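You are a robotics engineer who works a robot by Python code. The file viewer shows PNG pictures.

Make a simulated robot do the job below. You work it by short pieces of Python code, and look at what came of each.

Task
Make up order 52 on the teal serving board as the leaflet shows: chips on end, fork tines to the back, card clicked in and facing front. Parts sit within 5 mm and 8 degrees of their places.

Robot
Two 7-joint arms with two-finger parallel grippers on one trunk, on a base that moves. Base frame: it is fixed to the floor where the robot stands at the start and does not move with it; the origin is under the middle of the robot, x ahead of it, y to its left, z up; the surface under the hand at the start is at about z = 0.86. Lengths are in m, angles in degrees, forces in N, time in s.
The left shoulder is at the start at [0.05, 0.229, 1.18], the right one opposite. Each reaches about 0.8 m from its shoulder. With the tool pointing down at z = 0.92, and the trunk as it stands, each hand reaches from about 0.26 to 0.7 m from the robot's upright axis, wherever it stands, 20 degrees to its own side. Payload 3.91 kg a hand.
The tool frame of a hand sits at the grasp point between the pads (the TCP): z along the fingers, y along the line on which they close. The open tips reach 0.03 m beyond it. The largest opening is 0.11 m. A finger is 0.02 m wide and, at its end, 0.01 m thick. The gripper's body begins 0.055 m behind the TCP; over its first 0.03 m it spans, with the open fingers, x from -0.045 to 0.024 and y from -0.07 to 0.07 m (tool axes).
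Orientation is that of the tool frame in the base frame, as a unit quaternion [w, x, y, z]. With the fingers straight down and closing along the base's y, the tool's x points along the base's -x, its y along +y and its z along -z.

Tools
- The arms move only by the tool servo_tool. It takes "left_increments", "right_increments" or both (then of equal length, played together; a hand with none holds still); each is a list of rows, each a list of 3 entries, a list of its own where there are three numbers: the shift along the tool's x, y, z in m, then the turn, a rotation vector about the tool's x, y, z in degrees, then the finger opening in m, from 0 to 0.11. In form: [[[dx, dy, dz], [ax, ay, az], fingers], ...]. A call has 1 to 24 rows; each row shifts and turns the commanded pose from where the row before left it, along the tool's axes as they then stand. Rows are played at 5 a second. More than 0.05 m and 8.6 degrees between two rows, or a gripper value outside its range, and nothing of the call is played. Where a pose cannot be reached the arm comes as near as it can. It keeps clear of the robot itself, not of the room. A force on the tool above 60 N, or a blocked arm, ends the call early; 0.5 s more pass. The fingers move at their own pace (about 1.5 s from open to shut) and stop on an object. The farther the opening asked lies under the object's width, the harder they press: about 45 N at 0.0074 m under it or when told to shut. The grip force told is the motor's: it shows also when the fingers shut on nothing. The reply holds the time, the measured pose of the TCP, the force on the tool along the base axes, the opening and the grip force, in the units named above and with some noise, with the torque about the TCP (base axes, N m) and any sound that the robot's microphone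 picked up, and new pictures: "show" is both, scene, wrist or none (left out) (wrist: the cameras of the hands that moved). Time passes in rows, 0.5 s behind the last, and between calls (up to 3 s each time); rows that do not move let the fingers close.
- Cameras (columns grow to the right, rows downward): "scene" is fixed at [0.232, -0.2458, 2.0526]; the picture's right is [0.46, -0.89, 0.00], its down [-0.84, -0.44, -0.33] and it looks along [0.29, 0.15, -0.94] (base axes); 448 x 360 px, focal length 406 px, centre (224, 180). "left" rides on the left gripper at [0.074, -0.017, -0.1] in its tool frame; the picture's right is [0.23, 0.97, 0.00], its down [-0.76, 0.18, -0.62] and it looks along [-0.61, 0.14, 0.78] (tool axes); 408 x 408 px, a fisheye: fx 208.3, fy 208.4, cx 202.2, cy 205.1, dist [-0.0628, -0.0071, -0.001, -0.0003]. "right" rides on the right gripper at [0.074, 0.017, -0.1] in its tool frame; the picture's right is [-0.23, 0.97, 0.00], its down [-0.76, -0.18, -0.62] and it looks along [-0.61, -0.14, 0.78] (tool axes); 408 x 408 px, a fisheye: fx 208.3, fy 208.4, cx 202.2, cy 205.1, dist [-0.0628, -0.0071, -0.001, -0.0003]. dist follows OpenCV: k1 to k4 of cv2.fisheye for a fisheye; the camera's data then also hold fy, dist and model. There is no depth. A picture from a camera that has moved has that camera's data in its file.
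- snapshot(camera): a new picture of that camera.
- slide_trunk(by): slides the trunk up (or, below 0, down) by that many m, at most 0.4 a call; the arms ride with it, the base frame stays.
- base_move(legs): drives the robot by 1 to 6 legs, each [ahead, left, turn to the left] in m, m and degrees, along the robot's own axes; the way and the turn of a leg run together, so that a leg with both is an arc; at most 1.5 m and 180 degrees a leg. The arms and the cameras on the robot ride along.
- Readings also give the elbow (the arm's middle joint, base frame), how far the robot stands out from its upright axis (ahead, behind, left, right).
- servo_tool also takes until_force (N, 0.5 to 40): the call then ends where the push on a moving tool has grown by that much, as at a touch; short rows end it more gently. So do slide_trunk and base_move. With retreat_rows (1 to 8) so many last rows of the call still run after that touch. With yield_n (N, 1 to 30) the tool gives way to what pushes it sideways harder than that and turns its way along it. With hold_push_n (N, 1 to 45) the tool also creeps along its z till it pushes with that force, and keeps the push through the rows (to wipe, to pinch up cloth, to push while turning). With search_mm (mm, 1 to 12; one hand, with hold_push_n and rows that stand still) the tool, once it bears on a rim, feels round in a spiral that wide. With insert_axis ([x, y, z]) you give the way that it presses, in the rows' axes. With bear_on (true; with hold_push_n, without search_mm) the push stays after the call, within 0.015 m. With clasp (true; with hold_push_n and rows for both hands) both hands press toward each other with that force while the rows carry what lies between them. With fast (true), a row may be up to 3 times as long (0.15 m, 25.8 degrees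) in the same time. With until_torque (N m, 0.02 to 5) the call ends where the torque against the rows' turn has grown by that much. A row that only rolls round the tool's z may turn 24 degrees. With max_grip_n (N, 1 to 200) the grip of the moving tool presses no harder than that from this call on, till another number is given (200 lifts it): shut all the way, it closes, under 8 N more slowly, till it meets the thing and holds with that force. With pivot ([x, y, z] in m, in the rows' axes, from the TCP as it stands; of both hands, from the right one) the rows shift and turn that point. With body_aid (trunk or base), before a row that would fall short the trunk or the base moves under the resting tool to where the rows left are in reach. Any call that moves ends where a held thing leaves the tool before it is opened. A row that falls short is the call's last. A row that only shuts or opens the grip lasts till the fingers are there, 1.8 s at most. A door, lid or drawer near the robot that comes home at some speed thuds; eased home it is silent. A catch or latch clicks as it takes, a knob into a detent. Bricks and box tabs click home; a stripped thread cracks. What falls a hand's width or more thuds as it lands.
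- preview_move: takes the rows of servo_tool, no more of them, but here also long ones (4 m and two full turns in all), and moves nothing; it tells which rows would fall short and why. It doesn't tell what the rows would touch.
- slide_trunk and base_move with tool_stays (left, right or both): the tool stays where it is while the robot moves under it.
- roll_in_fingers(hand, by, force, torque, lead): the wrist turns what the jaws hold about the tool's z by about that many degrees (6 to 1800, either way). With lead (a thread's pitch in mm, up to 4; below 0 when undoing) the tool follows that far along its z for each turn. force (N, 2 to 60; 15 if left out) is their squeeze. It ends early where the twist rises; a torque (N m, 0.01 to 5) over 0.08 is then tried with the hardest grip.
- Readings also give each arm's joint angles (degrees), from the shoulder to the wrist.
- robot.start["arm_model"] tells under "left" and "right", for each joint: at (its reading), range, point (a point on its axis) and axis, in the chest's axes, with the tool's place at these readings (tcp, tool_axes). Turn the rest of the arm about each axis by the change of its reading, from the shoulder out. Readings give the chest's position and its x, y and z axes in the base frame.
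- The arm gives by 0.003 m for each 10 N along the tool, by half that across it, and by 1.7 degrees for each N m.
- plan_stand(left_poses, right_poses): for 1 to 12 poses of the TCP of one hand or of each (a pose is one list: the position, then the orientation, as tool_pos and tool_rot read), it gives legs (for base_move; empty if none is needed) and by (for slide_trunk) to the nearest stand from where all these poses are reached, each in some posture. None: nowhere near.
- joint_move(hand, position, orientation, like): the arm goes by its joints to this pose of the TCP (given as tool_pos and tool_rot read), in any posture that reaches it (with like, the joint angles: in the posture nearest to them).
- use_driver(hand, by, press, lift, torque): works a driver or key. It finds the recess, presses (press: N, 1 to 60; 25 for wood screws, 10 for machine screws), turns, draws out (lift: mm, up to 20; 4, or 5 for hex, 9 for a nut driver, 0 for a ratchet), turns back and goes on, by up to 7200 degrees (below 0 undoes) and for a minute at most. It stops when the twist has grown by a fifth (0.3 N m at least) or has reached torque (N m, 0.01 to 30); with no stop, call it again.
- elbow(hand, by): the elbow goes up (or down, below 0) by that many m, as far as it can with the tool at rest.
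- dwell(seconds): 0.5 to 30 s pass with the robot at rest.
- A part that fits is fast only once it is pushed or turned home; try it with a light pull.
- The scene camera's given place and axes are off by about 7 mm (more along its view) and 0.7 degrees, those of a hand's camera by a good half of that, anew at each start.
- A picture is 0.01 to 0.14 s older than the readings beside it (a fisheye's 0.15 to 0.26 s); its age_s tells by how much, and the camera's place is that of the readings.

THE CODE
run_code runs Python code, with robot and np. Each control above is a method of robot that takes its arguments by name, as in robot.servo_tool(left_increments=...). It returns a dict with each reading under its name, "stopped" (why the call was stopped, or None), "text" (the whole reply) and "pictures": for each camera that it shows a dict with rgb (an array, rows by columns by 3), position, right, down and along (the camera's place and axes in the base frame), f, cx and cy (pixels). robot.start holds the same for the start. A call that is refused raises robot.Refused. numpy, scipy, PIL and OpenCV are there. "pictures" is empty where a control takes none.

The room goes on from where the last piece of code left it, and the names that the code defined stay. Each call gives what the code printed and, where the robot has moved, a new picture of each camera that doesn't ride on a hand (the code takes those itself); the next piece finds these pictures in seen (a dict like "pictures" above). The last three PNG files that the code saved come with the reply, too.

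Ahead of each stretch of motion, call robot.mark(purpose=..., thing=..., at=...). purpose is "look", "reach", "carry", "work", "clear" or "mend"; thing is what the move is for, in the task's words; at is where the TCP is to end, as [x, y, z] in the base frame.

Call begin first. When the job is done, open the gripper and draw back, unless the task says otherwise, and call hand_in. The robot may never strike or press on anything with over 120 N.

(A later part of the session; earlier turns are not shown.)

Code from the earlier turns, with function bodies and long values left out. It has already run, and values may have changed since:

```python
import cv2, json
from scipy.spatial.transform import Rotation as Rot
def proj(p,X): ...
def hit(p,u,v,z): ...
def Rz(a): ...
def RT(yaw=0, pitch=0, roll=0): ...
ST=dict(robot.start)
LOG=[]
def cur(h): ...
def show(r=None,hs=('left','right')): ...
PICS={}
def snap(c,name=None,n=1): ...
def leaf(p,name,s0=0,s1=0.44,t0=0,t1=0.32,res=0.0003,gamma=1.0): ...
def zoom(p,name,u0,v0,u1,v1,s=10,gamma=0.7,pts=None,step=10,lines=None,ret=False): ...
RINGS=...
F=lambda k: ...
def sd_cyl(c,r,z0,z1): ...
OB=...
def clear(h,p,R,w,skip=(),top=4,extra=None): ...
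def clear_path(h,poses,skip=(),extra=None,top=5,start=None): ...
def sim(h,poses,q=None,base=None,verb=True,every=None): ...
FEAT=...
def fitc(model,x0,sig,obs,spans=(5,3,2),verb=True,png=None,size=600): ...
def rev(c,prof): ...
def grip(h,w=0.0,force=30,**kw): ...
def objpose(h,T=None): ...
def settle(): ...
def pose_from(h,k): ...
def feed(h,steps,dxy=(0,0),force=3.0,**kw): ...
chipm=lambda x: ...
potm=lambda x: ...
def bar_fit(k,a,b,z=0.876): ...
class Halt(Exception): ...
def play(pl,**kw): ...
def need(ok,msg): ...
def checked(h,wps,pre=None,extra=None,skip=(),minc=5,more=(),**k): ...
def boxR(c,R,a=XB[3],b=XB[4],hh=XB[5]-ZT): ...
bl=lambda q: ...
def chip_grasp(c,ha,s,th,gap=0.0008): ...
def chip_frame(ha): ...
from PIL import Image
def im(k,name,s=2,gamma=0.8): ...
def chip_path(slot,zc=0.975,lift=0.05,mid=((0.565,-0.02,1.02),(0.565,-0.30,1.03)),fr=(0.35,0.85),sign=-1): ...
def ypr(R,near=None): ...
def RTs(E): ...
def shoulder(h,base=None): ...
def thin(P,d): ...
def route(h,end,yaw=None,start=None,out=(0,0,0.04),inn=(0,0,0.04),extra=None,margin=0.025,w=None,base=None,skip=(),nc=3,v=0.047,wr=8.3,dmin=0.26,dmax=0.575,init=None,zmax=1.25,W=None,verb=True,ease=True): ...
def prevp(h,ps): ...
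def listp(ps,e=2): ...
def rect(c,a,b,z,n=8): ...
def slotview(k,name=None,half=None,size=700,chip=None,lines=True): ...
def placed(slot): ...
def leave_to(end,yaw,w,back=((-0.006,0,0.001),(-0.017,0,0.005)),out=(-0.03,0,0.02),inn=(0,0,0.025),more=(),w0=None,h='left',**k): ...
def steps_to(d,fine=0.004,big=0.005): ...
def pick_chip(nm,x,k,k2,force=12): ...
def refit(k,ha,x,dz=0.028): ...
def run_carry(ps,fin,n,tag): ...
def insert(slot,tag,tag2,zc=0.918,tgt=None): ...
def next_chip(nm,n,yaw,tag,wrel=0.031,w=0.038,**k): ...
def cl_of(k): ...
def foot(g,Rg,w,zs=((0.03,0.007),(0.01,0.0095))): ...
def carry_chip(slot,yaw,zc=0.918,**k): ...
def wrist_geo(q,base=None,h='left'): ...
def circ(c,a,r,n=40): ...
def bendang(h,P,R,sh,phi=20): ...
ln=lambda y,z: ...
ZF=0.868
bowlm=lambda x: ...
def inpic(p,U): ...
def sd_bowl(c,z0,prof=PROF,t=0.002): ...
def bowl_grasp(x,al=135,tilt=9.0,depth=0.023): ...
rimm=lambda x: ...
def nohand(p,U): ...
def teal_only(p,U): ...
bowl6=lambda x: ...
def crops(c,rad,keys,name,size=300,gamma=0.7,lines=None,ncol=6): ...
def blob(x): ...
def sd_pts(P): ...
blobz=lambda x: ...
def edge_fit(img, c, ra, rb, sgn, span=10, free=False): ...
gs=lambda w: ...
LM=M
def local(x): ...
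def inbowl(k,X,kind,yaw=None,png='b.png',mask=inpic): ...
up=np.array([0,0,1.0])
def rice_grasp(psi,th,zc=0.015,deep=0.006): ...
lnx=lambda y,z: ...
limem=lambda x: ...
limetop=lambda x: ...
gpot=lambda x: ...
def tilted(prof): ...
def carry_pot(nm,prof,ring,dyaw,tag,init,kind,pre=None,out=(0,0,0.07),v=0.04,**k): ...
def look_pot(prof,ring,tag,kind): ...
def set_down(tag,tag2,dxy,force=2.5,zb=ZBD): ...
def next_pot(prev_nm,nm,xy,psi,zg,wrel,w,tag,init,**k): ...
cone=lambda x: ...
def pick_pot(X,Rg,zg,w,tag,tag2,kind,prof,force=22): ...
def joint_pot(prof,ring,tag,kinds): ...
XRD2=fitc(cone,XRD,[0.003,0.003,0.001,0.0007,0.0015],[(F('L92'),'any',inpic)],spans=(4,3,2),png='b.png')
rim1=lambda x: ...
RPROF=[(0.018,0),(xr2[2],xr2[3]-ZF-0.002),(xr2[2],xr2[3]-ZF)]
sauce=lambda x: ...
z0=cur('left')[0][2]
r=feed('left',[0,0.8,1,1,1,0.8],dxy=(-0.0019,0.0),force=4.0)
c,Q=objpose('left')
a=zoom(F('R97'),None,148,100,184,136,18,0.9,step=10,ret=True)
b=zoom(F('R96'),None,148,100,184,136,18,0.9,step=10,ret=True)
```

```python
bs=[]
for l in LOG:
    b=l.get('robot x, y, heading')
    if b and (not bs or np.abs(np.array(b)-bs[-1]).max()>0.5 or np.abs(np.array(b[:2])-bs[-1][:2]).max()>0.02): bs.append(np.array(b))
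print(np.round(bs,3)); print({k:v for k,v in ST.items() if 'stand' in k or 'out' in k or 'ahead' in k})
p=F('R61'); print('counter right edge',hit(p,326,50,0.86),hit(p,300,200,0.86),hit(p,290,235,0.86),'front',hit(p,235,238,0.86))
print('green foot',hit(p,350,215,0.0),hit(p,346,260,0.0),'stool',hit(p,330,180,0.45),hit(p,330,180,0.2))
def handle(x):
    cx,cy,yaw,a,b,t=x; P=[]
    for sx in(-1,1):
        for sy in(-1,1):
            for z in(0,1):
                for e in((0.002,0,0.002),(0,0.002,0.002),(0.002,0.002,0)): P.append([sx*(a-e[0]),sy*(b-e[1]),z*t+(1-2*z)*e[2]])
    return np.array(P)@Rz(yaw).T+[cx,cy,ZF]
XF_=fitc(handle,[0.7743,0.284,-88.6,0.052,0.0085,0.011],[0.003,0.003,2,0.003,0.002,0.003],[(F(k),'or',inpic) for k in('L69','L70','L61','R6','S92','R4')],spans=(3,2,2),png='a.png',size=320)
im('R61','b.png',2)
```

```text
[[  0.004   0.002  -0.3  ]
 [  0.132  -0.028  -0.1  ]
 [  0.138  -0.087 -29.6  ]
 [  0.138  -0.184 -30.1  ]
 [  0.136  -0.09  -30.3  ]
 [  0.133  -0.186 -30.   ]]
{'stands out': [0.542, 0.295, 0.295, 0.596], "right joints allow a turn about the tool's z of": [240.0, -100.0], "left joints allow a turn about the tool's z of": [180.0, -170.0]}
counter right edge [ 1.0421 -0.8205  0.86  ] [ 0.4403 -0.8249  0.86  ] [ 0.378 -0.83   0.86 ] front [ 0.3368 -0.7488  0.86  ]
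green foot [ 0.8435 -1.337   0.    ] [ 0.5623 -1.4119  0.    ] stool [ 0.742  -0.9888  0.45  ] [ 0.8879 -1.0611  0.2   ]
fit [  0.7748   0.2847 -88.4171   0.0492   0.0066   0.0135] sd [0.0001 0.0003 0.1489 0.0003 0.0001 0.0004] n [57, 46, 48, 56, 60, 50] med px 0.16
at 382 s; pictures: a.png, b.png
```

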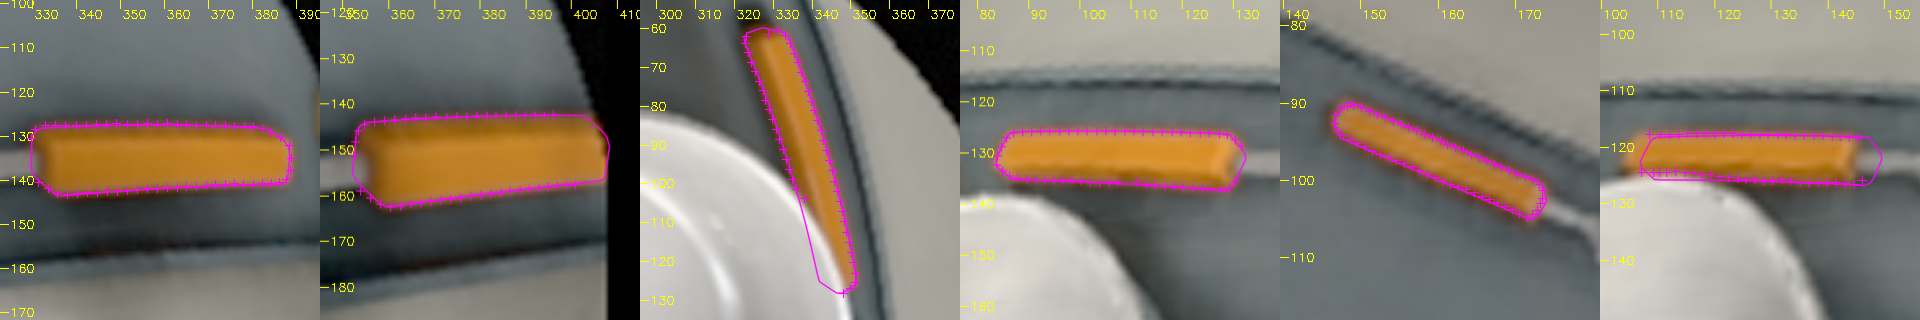

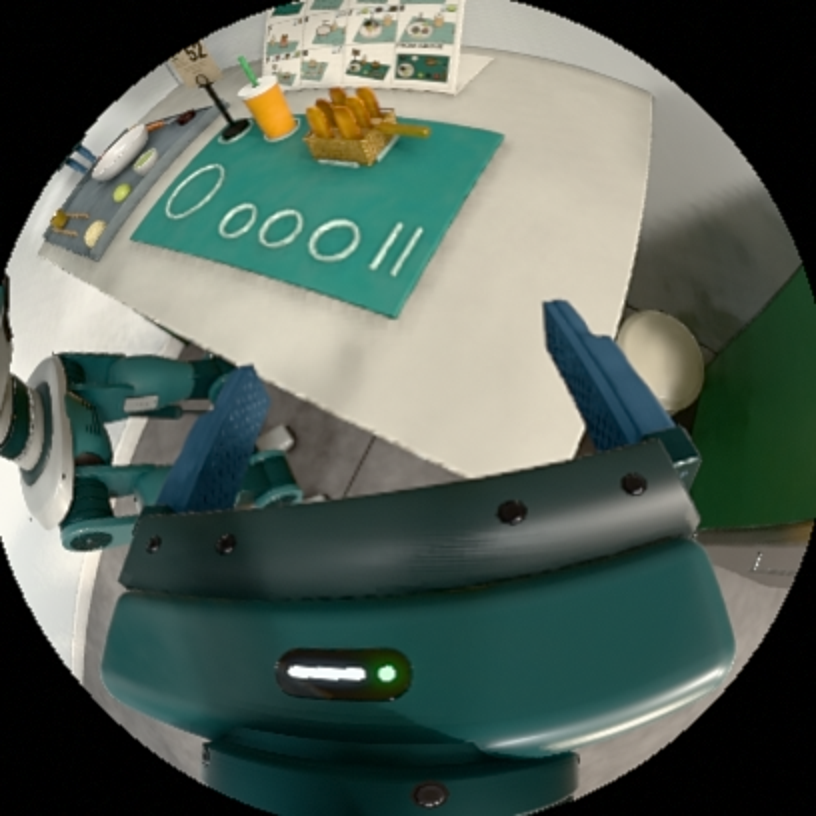

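```python
import inspect
snap('left','L98',4); snap('right','R98',4); snap('scene','S98',4)
im('L98','a.png'); im('R98','b.png'); im('S98','c.png')
show()
```

```text
t 382.3 stopped stopped in row 5 (left hand): the force on the tool changed by as much as was asked; the commanded pose now lies on the row's line, as far along as the tool got base [0.1328, -0.186, -30.0] chest [0.1348, -0.1853, 1.1766]
  left [ 0.4938 -0.5279  0.9264] z [-0.006 -0.    -1.   ] y [ 1.     0.001 -0.006] w 0.0493 g 19.3 F [0.8, -0.5, -0.5] T [-0.02, 0.03, 0.02] 
    q [81.5, -10.8, -89.4, 56.2, 82.1, -87.1, 7.1] elb [0.5106, -0.2274, 1.1337]
  right [ 0.3306 -0.7328  1.0708] z [ 0.67   0.468 -0.576] y [ 0.571 -0.821 -0.003] w 0.1097 g 0.0 F [-0.7, 0.1, 0.1] T [0.01, 0.02, 0.0] 
    q [30.8, 87.3, -28.2, 96.3, -43.0, 65.7, -67.1] elb [-0.0652, -0.6919, 1.1667]
at 382 s; pictures: a.png, b.png, c.png
```

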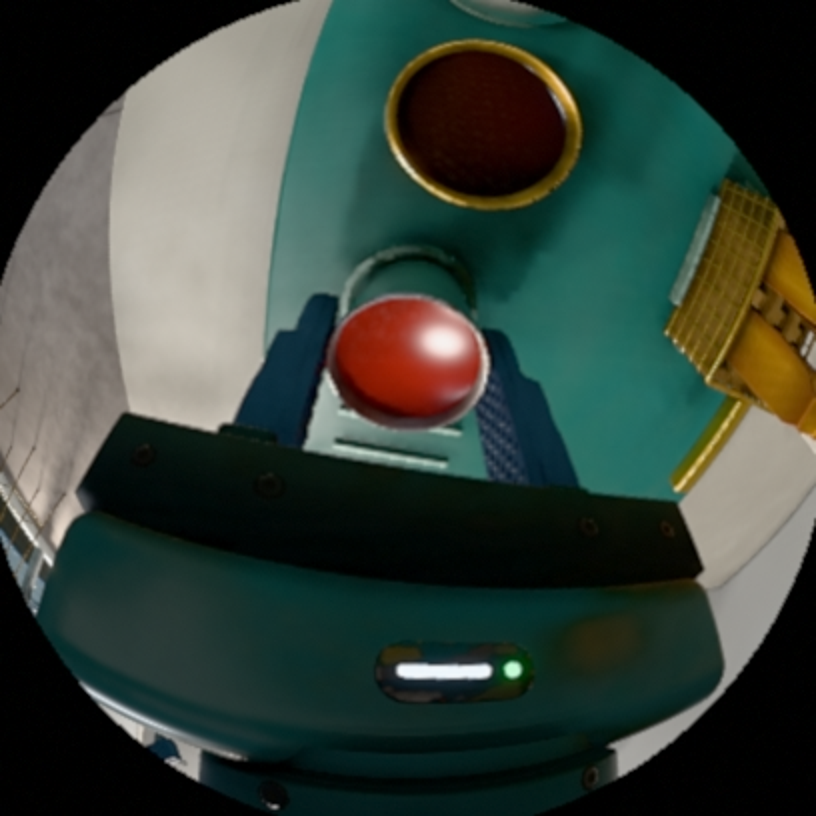

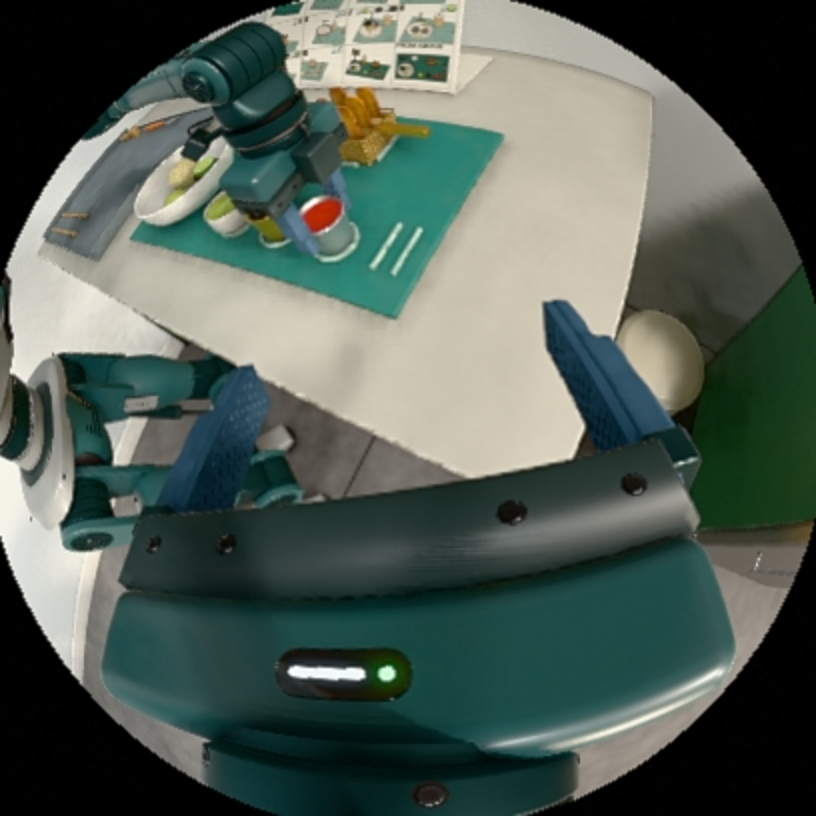

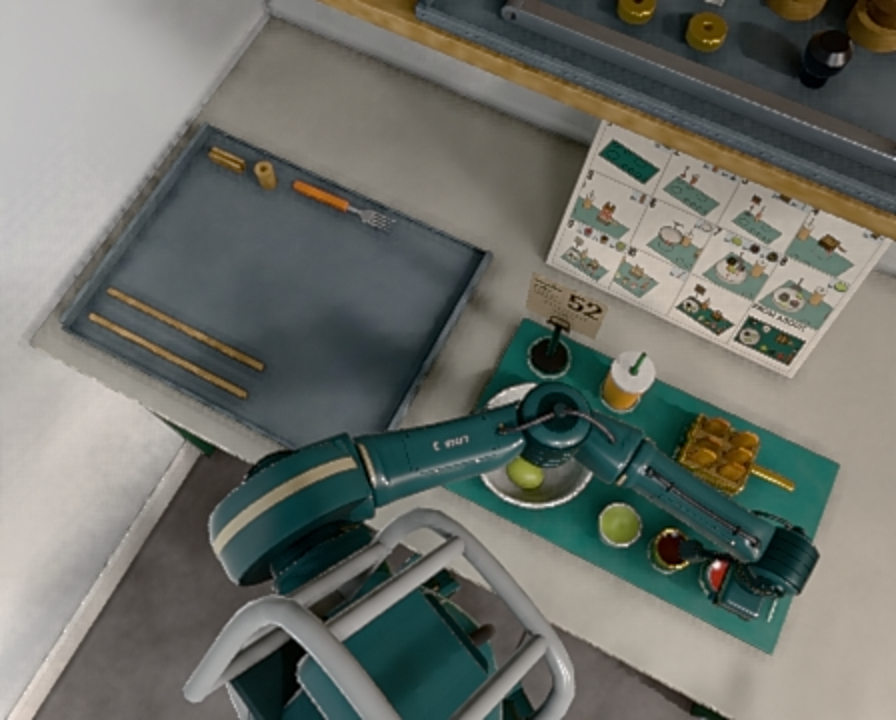

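```python
a=leaf(F('R3'),'a.png',0.29,0.45,-0.01,0.11,0.00015,0.8)
print(LM, RINGS)
leaf(F('R3'),'b.png',0.0,0.45,-0.01,0.33,0.0004,0.8)
crops([0.776,0.245,0.872],0.11,[k for k in PICS if k[0] in 'LRS'],'c.png',size=400,ncol=4)
```

```text
[[ 0.     -0.0006]
 [-0.0006 -0.    ]
 [ 0.9076  0.0269]] {'stand': (np.float64(0.6865586765480316), np.float64(-0.17682124518385728), np.float64(0.03203120797166197)), 'cup': (np.float64(0.6835762834985729), np.float64(-0.29685475154742264), np.float64(0.02887992511084126)), 'bowl': (np.float64(0.5387167162622747), np.float64(-0.21681843169163148), np.float64(0.053981562573742904)), 'p1': (np.float64(0.4938746537330197), np.float64(-0.3718400704435319), np.float64(0.024996203251748183)), 'p2': (np.float64(0.493843736734752), np.float64(-0.4498968795319294), np.float64(0.024852539809614736)), 'p3': (np.float64(0.4939534323152165), np.float64(-0.5280834566814793), np.float64(0.025063870576409904))}
at 382 s; pictures: a.png, b.png, c.png
```

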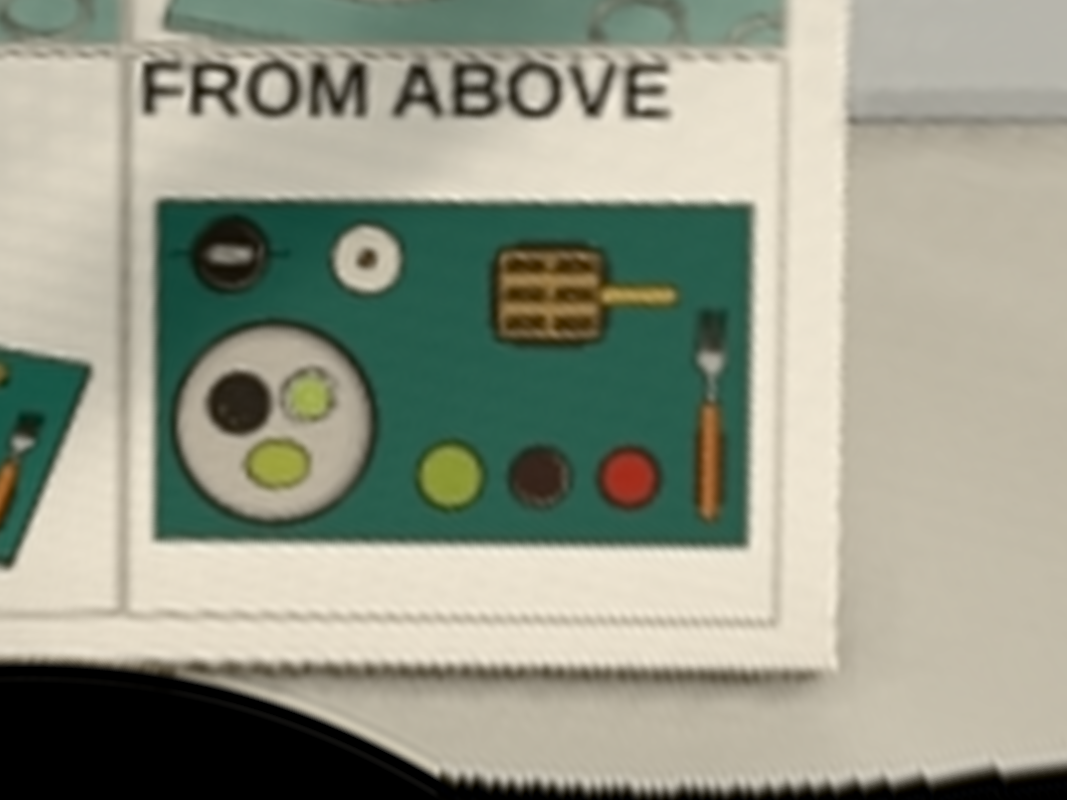

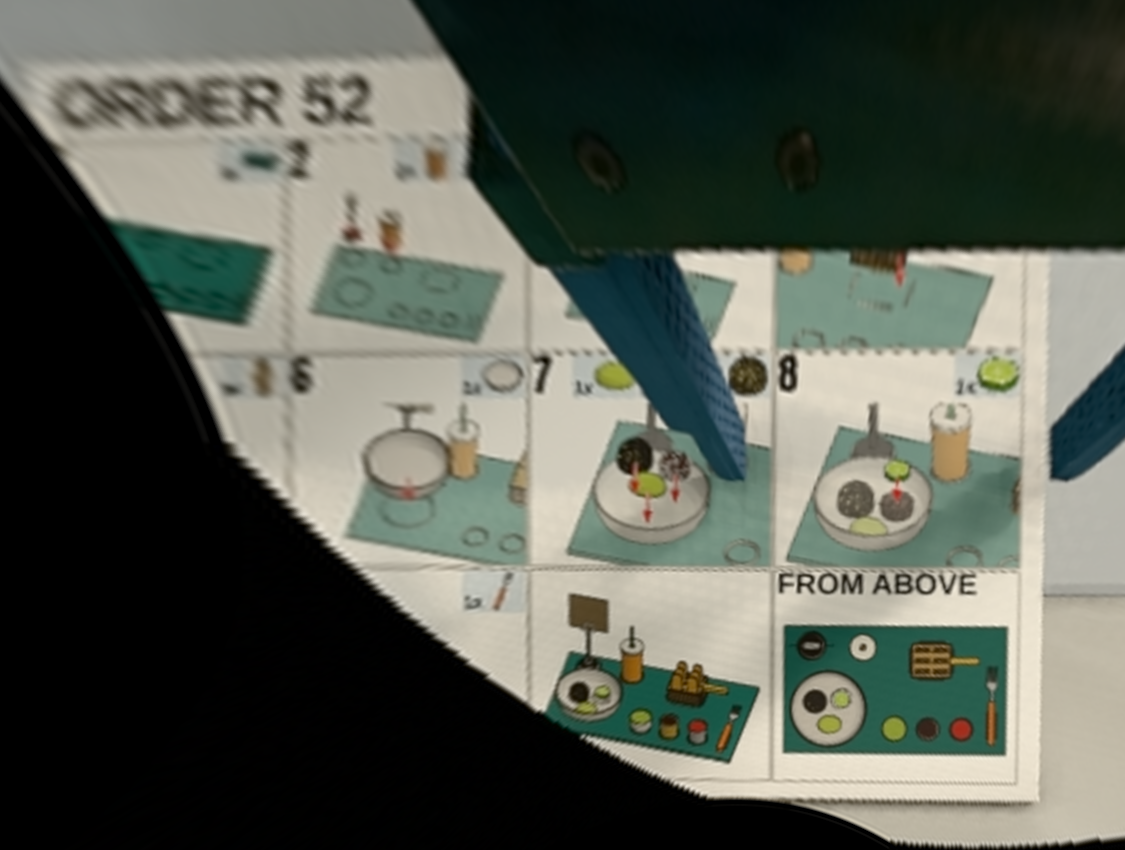

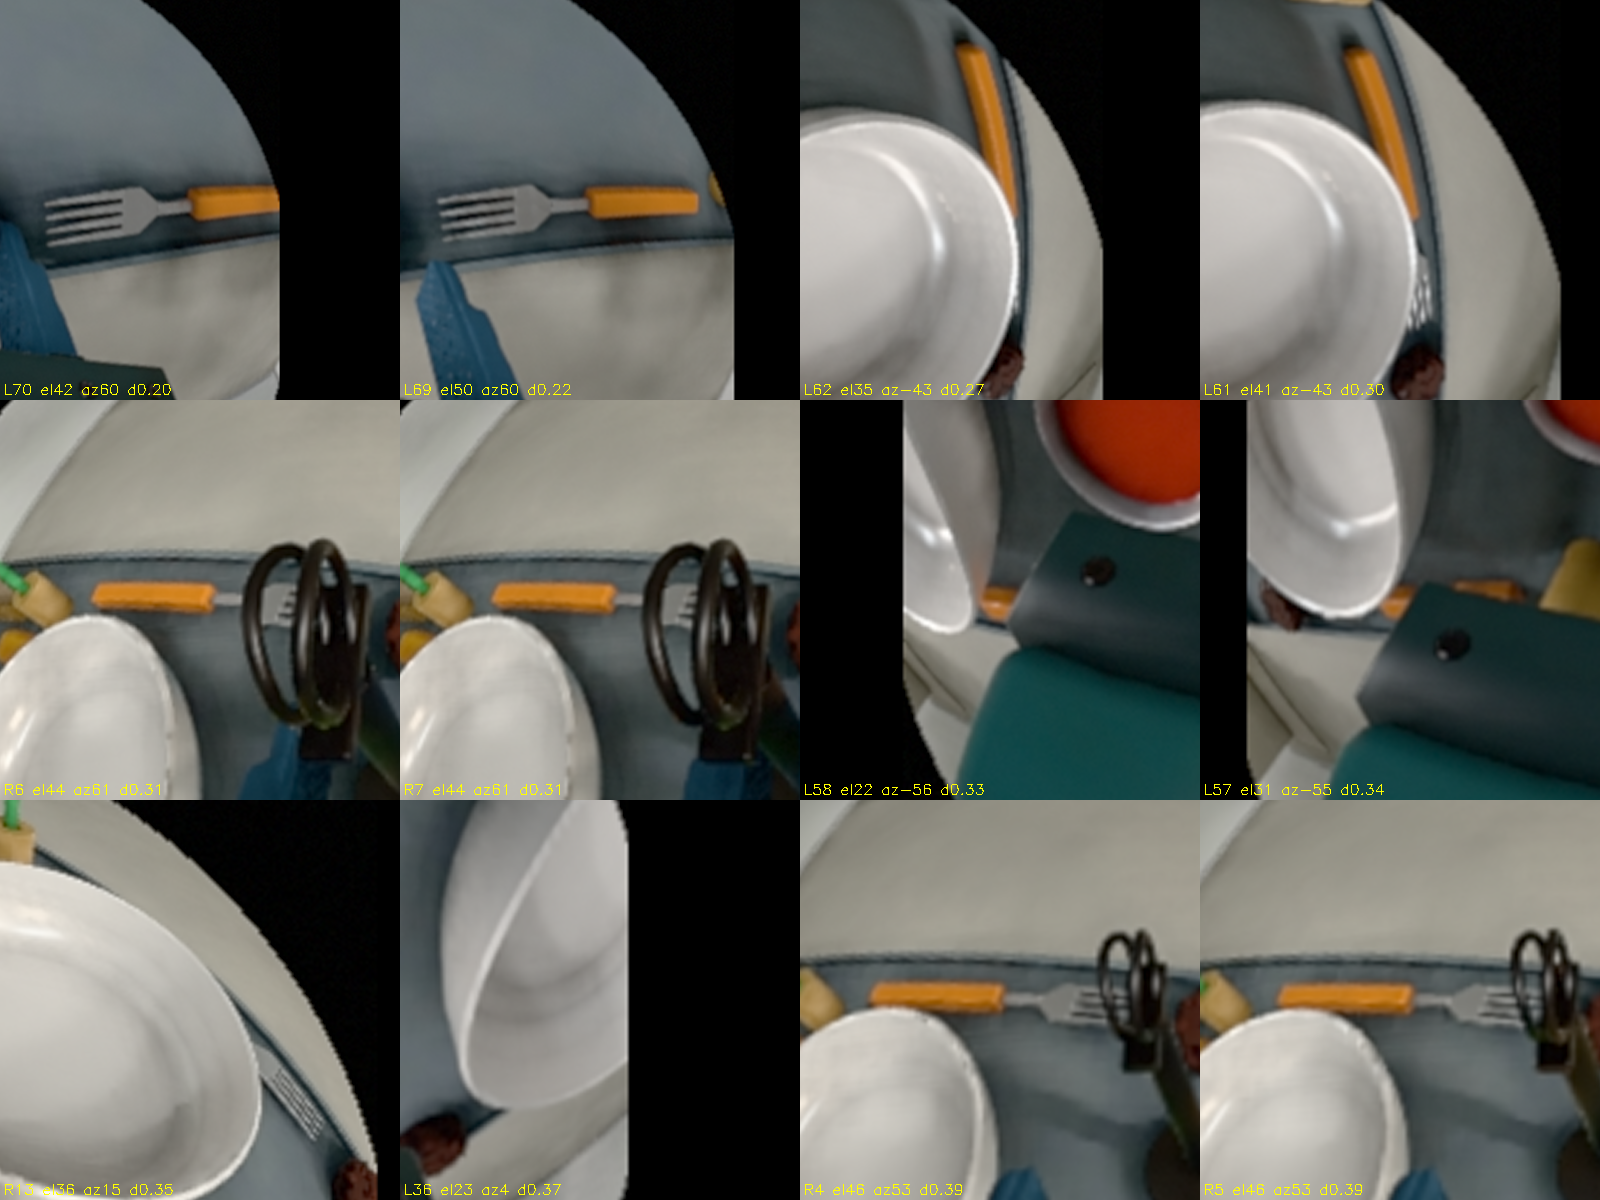

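```python
np.set_printoptions(precision=4,suppress=True,linewidth=160)
print(LM*1000)
a=leaf(F('R3'),None,0.29,0.45,-0.01,0.11,0.0001)
print(a.shape)
# board-rectified picture
A=np.r_[LM.T,[[0,0,1]]]; Ai=np.linalg.inv(A)
res=0.0002; xs=np.arange(0.70,0.42,-res); ys=np.arange(-0.48,-0.66,-res)
X,Y=np.meshgrid(xs,ys,indexing='ij'); uv=np.stack([X,Y,np.ones_like(X)],-1)@Ai.T
b=cv2.remap(a.astype(np.float32),uv[...,0].astype(np.float32),uv[...,1].astype(np.float32),cv2.INTER_CUBIC)
bb=np.ascontiguousarray((255*(np.clip(b,0,255)/255)**0.7).astype(np.uint8))
for x in np.arange(0.44,0.70,0.02):
    r=int((0.70-x)/res); cv2.line(bb,(0,r),(bb.shape[1],r),(255,255,0),1); cv2.putText(bb,'%.2f'%x,(2,r-2),0,0.5,(255,255,0),1)
for y in np.arange(-0.64,-0.48,0.02):
    c=int((-0.48-y)/res); cv2.line(bb,(c,0),(c,15),(255,255,0),1); cv2.putText(bb,'%.2f'%y,(c+2,28),0,0.5,(255,255,0),1)
Image.fromarray(bb).save('a.png')
red=b[...,0]-b[...,1]
m=(np.abs(Y+0.598)<0.004)
prof=(red*m).sum(1)/m.sum(1)
for x,v,g in list(zip(xs,prof,(b[...,0]*m).sum(1)/m.sum(1)))[::10]: print('%.3f %.0f %.0f'%(x,v,g),end=' | ')
w=np.clip(red-10,0,None)*(np.hypot(X-0.494,Y+0.528)<0.03); print('\nred pot',(w*X).sum()/w.sum(),(w*Y).sum()/w.sum())
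w=np.clip(red,0,None)*(np.abs(Y+0.598)<0.015)*(X<0.57)*(X>0.45); print('handle',(w*X).sum()/w.sum(),(w*Y).sum()/w.sum())
```

```text
[[  0.0067  -0.5839]
 [ -0.5862  -0.0063]
 [907.5945  26.9283]]
(1200, 1601, 3)
0.700 -49 25 | 0.698 -49 25 | 0.696 -49 25 | 0.694 -49 25 | 0.692 -48 25 | 0.690 -48 25 | 0.688 -48 24 | 0.686 -48 24 | 0.684 -48 24 | 0.682 -48 24 | 0.680 -48 24 | 0.678 -48 24 | 0.676 -48 24 | 0.674 -48 24 | 0.672 -48 25 | 0.670 -48 25 | 0.668 -48 25 | 0.666 -48 25 | 0.664 -48 26 | 0.662 -48 26 | 0.660 -48 26 | 0.658 -48 26 | 0.656 -48 26 | 0.654 -47 26 | 0.652 -46 28 | 0.650 -44 29 | 0.648 -42 30 | 0.646 -38 28 | 0.644 -34 25 | 0.642 -29 20 | 0.640 -25 17 | 0.638 -21 15 | 0.636 -17 16 | 0.634 -15 18 | 0.632 -13 21 | 0.630 -12 22 | 0.628 -11 24 | 0.626 -10 26 | 0.624 -10 29 | 0.622 -9 30 | 0.620 -8 31 | 0.618 -7 32 | 0.616 -6 34 | 0.614 -5 37 | 0.612 -3 40 | 0.610 -2 46 | 0.608 -0 59 | 0.606 1 80 | 0.604 2 108 | 0.602 3 132 | 0.600 3 146 | 0.598 3 151 | 0.596 2 150 | 0.594 0 147 | 0.592 -2 140 | 0.590 -4 125 | 0.588 -7 105 | 0.586 -10 87 | 0.584 -13 75 | 0.582 -15 69 | 0.580 -17 64 | 0.578 -19 61 | 0.576 -20 59 | 0.574 -20 59 | 0.572 -20 60 | 0.570 -18 63 | 0.568 -15 70 | 0.566 -11 74 | 0.564 -5 72 | 0.562 3 68 | 0.560 11 71 | 0.558 21 87 | 0.556 29 107 | 0.554 37 123 | 0.552 43 131 | 0.550 47 133 | 0.548 50 134 | 0.546 51 134 | 0.544 52 134 | 0.542 53 135 | 0.540 54 137 | 0.538 55 139 | 0.536 56 140 | 0.534 57 139 | 0.532 58 139 | 0.530 59 140 | 0.528 60 141 | 0.526 60 142 | 0.524 60 140 | 0.522 60 139 | 0.520 60 139 | 0.518 60 141 | 0.516 61 143 | 0.514 61 144 | 0.512 61 142 | 0.510 61 140 | 0.508 60 139 | 0.506 60 139 | 0.504 60 140 | 0.502 60 139 | 0.500 60 139 | 0.498 60 140 | 0.496 61 141 | 0.494 61 142 | 0.492 61 142 | 0.490 60 141 | 0.488 60 140 | 0.486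 60 140 | 0.484 60 141 | 0.482 60 142 | 0.480 60 141 | 0.478 59 140 | 0.476 58 140 | 0.474 56 139 | 0.472 54 138 | 0.470 51 135 | 0.468 47 133 | 0.466 40 128 | 0.464 32 118 | 0.462 22 100 | 0.460 11 80 | 0.458 -0 61 | 0.456 -12 49 | 0.454 -21 42 | 0.452 -30 38 | 0.450 -35 35 | 0.448 -38 33 | 0.446 -38 32 | 0.444 -36 32 | 0.442 -33 32 | 0.440 -28 35 | 0.438 -22 48 | 0.436 -15 76 | 0.434 -9 118 | 0.432 -4 165 | 0.430 1 203 | 0.428 4 227 | 0.426 7 234 | 0.424 9 234 | 0.422 10 232 | 
red pot 0.49392549338535047 -0.5282135750976871
handle 0.5086285682001812 -0.5984472481143072
at 382 s; pictures: a.png
```

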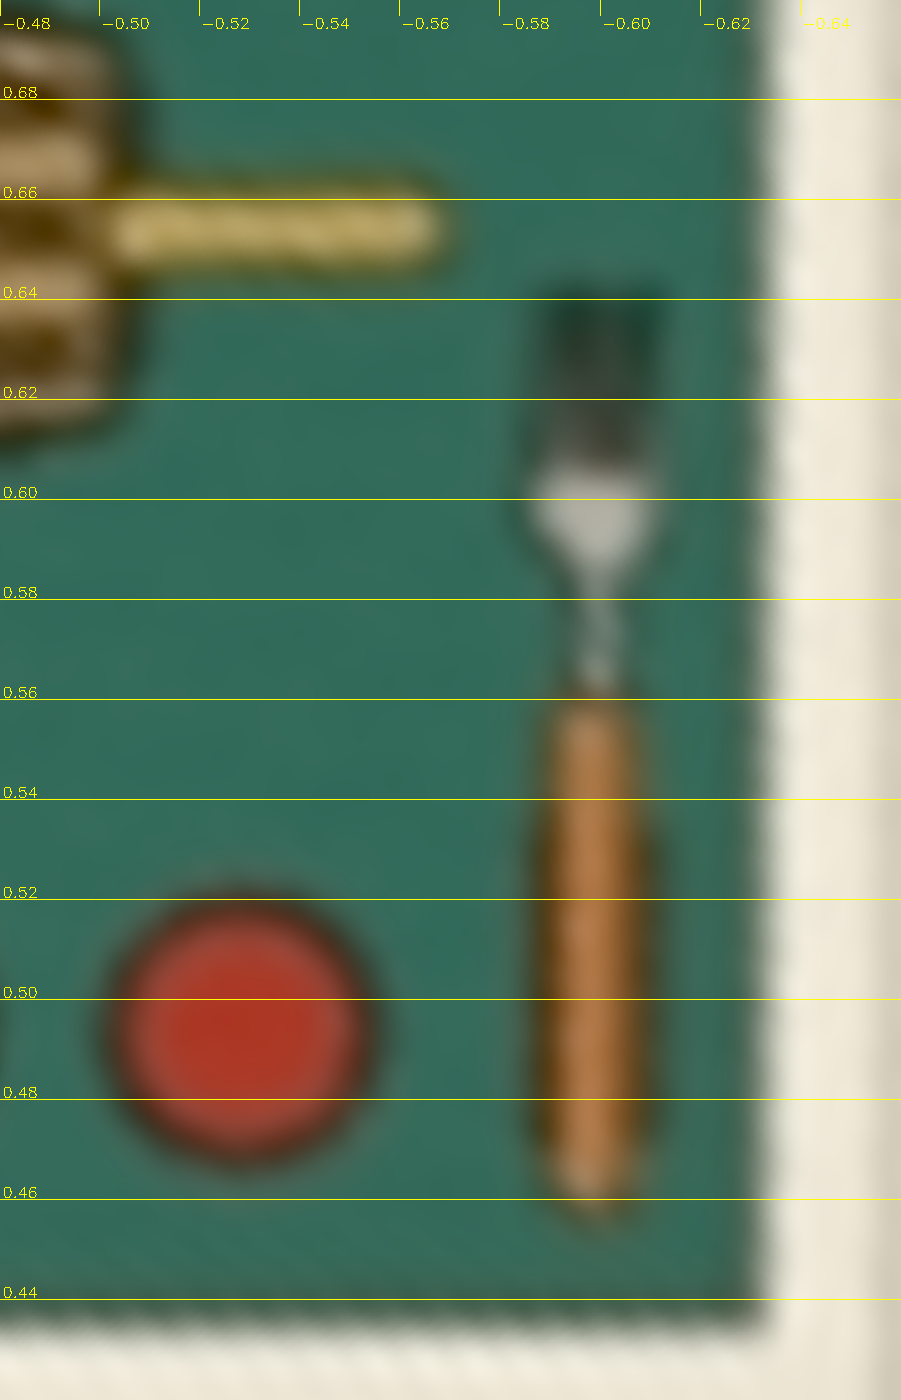

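```python
OB['red']=sd_cyl((0.4938,-0.5281),0.0265,0.87,0.921)
print(XF_)
u=np.array([np.cos(np.radians(XF_[2])),np.sin(np.radians(XF_[2]))])
gF=np.r_[np.array(XF_[:2])+0.036*u,0.9015]; RgF=RT(XF_[2],0); wF=0.032
print(gF,clear('left',gF,RgF,wF,top=6),np.linalg.norm(gF-0.19*RgF[:,2]-shoulder('left')))
pose_from('left','L98')
hov=(gF+[0,0,0.042],RgF)
psF=leave_to(hov,XF_[2]-ypr(cur('left')[1])[0],wF,back=(0.01*up,0.034*up),w0=0.064,out=0.035*up,inn=(0,0,0.02),more=[(gF,RgF,wF)],margin=0.028,W=0.064,init=np.array([[0.52,-0.38,1.03],[0.56,-0.12,1.03],[0.66,0.12,1.0]]))
sim('left',psF)
psF[2]=(psF[2][0],psF[2][1],0.064); listp(psF,2); print(clear_path('left',psF[2:],start=psF[1][:2]))
print(clear('left',*cur('left'),0.064,skip=('red',),top=5))
```

```text
[  0.7748   0.2847 -88.4171   0.0492   0.0066   0.0135]
[0.7758 0.2487 0.9015] [(2.4, 'f:trayB'), (3.9, 'f:fork'), (5.5, 'f:trayfloor'), (13.5, 'f:counter'), (76.5, 'b:fork'), (82.5, 'b:trayB')] 0.5557279714862605
21 rows [(13.8, 'f:red', 0), (20.6, 'b:card', 10), (24.9, 'f:bowl', 10), (33.7, 'f:fork', 20), (34.3, 'f:rice', 9), (36.9, 'f:brass', 1), (39.6, 'f:trayB', 20)]
every row is in reach
left err 0.0000 margin 12 dmax 0.557 q [ 84.  87. -93.  59.  94. -82. -87.] elbow [0.48 0.24 1.17]
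0 [ 0.494 -0.528  0.936] [-90.   0.  -0.] 0.064
2 [ 0.496 -0.521  0.974] [-90.   0.  -0.] 0.064
4 [ 0.512 -0.449  0.988] [-90.   0.  -0.] 0.032
6 [ 0.532 -0.358  0.987] [-90.   0.   0.] 0.032
8 [ 0.551 -0.268  0.985] [-90.   0.   0.] 0.032
10 [ 0.572 -0.177  0.985] [-89.   0.   1.] 0.032
12 [ 0.601 -0.089  0.982] [-89.   0.   1.] 0.032
14 [ 0.637 -0.004  0.977] [-89.   0.   1.] 0.032
16 [0.68  0.078 0.971] [-89.   0.   0.] 0.032
18 [0.724 0.159 0.966] [-89.   0.   0.] 0.032
20 [0.763 0.227 0.958] [-88.   0.   0.] 0.032
22 [0.776 0.249 0.944] [-88.  -0.   0.] 0.032
[(14.9, 'f:red', 0), (20.6, 'b:card', 10), (24.9, 'f:bowl', 10), (33.7, 'f:fork', 20), (34.3, 'f:rice', 9)]
[(26.1, 'f:board'), (38.1, 'f:counter'), (49.4, 'f:brass'), (60.2, 'b:red'), (67.7, 'b:brass')]
at 382 s; pictures: scene
```

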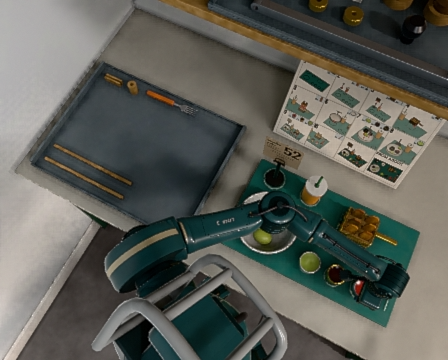

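```python
robot.mark(purpose='clear',thing='red pot',at=[0.494,-0.528,0.96])
r=grip('left',0.064,22); print(r.get('heard'),ST['left_wrist_force'])
settle(); snap('left','L99',4); snap('right','R99',4); show(None,('left',))
def pair(ks,c,rad,name,size=500,gamma=0.7):
    ims=[]
    for k in ks:
        p=F(k); uv=proj(p,c); h=rad/np.linalg.norm(np.array(c)-p['position'])*p['f']+3
        ims.append(cv2.resize(zoom(p,None,uv[0]-h,uv[1]-h,uv[0]+h,uv[1]+h,size/2/h,gamma,ret=True),(size,size)))
    Image.fromarray(np.hstack(ims)).save(name)
pair(['L98','L99'],[0.494,-0.528,0.9],0.05,'a.png',600); pair(['R98','R99'],[0.494,-0.528,0.9],0.06,'b.png',600)
```

```text
None [-0.7, 0.2, -0.5]
t 383.4 stopped None base [0.1328, -0.186, -30.0] chest [0.1348, -0.1853, 1.1766]
  left [ 0.4933 -0.527   0.9262] z [-0.006 -0.    -1.   ] y [ 1.     0.003 -0.006] w 0.0644 g 0.0 F [-0.7, 1.2, -0.5] T [0.03, -0.02, -0.03] 
    q [81.5, -10.9, -89.4, 56.2, 82.0, -87.1, 7.2] elb [0.5102, -0.2297, 1.1314]
at 383 s; pictures: scene, a.png, b.png
```

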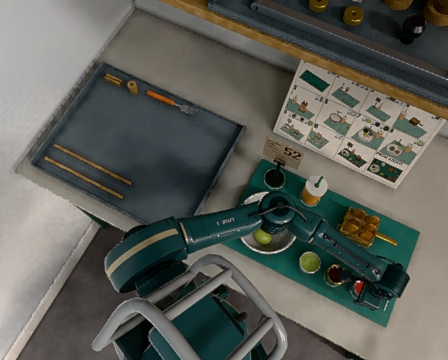

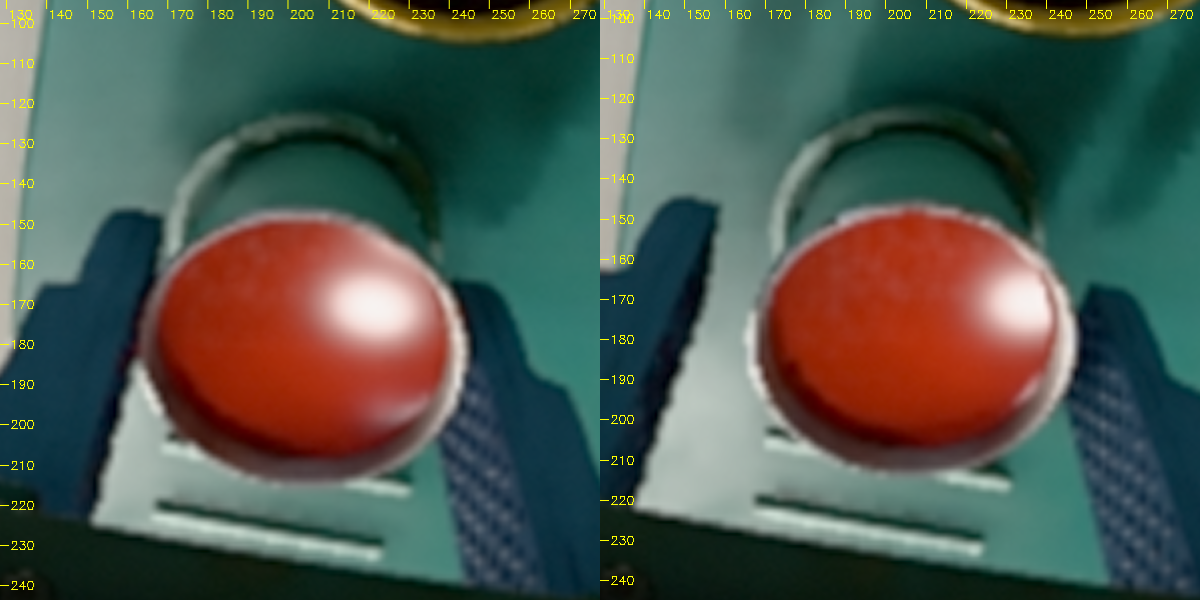

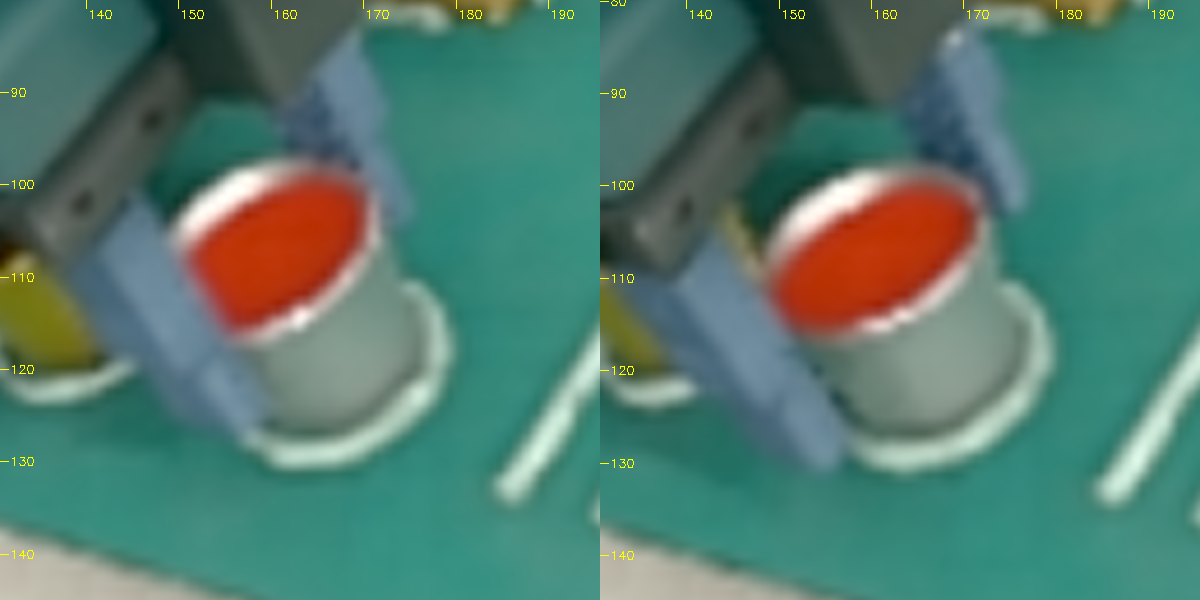

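```python
print(RPROF,XRD2,FEAT.keys())
def rimm(x):
    P=rev([0,0],[(x[5],-0.0008),(x[5],0)]); return P@Rot.from_rotvec(np.radians([x[3],x[4],0])).as_matrix().T+x[:3]
for k in('98','99'):
    print(k,F('L'+k)['T'][0])
    x=fitc(rimm,[0.4938,-0.5281,0.9206,0,0,RPROF[-1][0]],[0.003,0.003,0.003,5,5,0.0002],[(F('L'+k),'any',inpic)],spans=(4,3,2),png='a.png' if k=='98' else 'b.png',size=700)
pair(['R98','R99'],[0.494,-0.528,0.895],0.035,'c.png',700,gamma=1.0)
```

```text
[(0.0188, 0), (np.float64(0.025619748181722267), np.float64(0.04429335083415187)), (np.float64(0.025619748181722267), np.float64(0.04629335083415187))] [0.6595 0.426  0.0134 0.0249 0.914 ] dict_keys(['or', 'gr', 'dark', 'lite', 'red', 'R', 'B', 'green', 'notteal'])
98 [ 0.4942 -0.528   0.9263]
fit [ 0.4953 -0.5297  0.9182  3.5916 -1.4699  0.0256] sd [0.0002 0.0008 0.0014 1.1152 0.7427 0.0002] n [37] med px 0.17
99 [ 0.4936 -0.5273  0.926 ]
fit [ 0.4971 -0.5294  0.9142  1.2461  4.4199  0.0256] sd [0.0002 0.0007 0.0012 0.9927 0.7817 0.0002] n [49] med px 0.28
at 383 s; pictures: a.png, b.png, c.png
```

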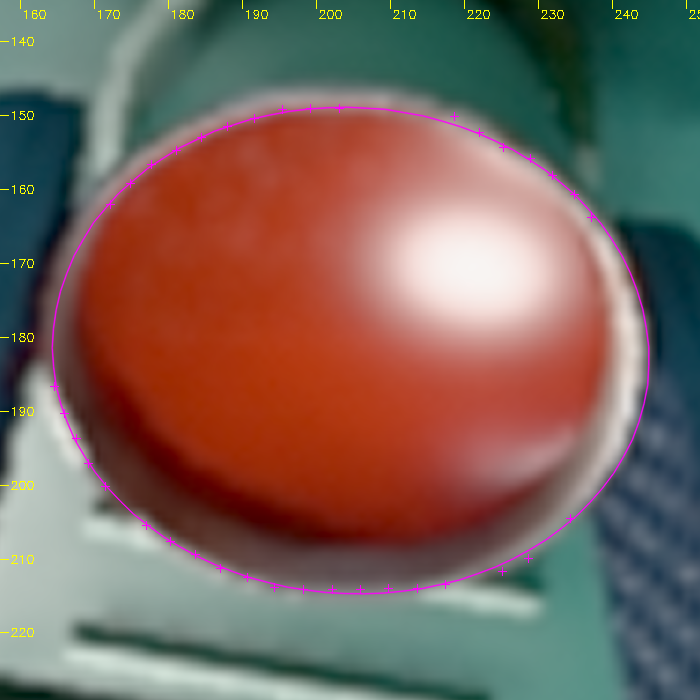

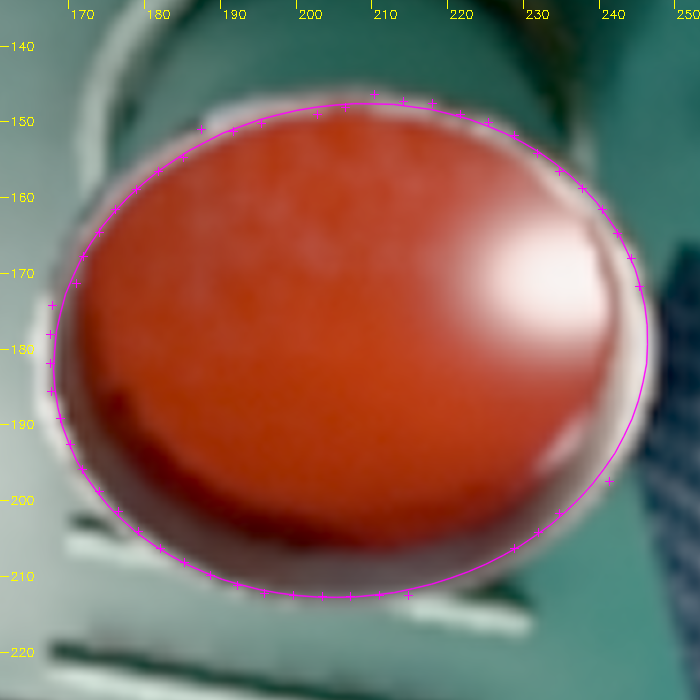

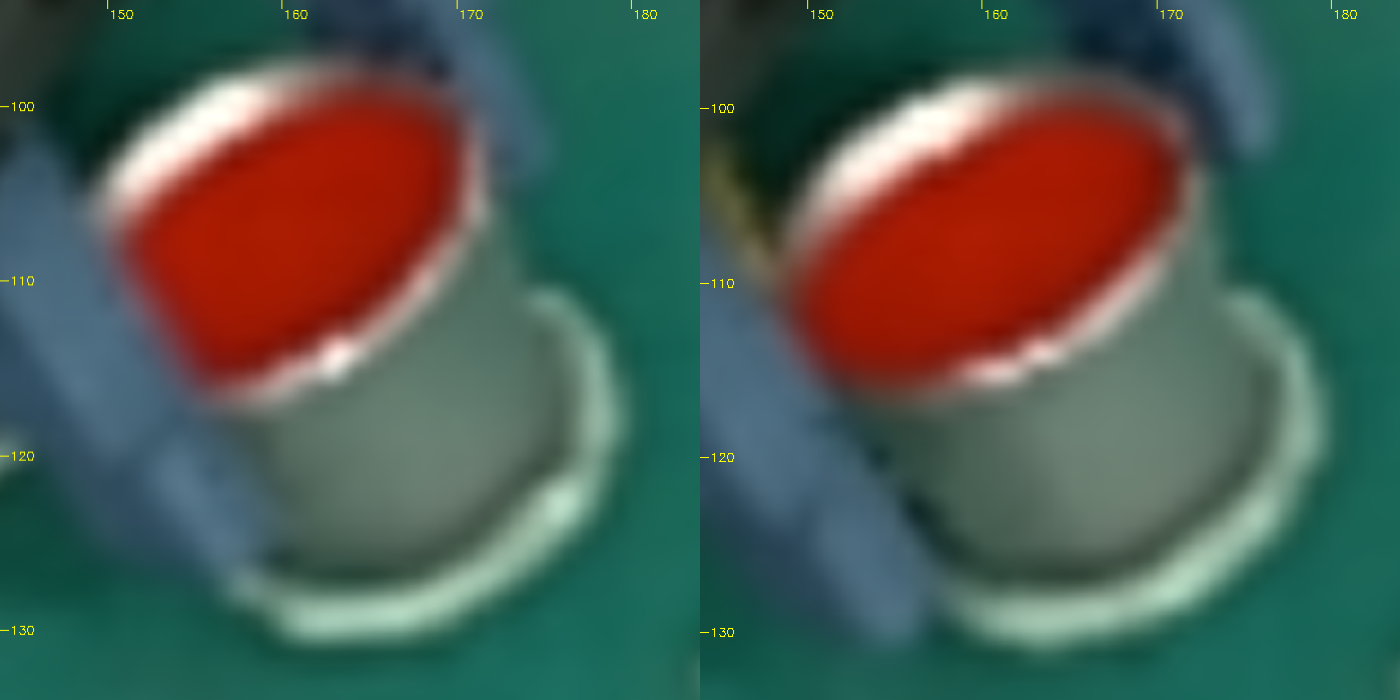

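```python
for k in('98','99'):
    x=fitc(rimm,[0.4948,-0.5281,0.9195,0,0,0.0256],[0.003,0.003,0.003,5,5,0.0001],[(F('L'+k),'R',inpic)],spans=(4,3,2),png='a.png' if k=='98' else 'b.png',size=700)
x=fitc(rimm,[0.4948,-0.5281,0.9183,0,0,0.0256],[0.003,0.003,0.0003,0.01,0.01,0.0003],[(F('L99'),'R',inpic)],spans=(4,3,2))
# overlay: level pot at the fitted place + ring in both cameras
P=rev(x[:2],[(r,z+0.872) for r,z in RPROF]); ring=circ(np.r_[RINGS['p3'][:2],0.875],up,0.025)
ims=[]
for k in('L99','R99'):
    p=F(k); c=np.array([0.494,-0.528,0.895]); uv=proj(p,c); h=0.04/np.linalg.norm(c-p['position'])*p['f']+3
    ims.append(cv2.resize(zoom(p,None,uv[0]-h,uv[1]-h,uv[0]+h,uv[1]+h,350/h,0.7,ret=True,lines=[proj(p,P[:48]),proj(p,P[-48:]),proj(p,ring)]),(700,700)))
Image.fromarray(np.hstack(ims)).save('c.png')
```

```text
fit [ 0.4941 -0.5292  0.9191 -0.8288 -2.203   0.0256] sd [0.0002 0.0006 0.001  1.1564 0.8407 0.0001] n [39] med px 0.16
fit [ 0.4958 -0.5277  0.9182 -0.0905  1.7171  0.0256] sd [0.0002 0.0004 0.0007 0.8186 0.73   0.0001] n [50] med px 0.21
fit [ 0.4956 -0.5276  0.9183  0.      0.0003  0.0256] sd [0.0002 0.0002 0.0003 0.01   0.01   0.0001] n [50] med px 0.30
at 383 s; pictures: a.png, b.png, c.png
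```

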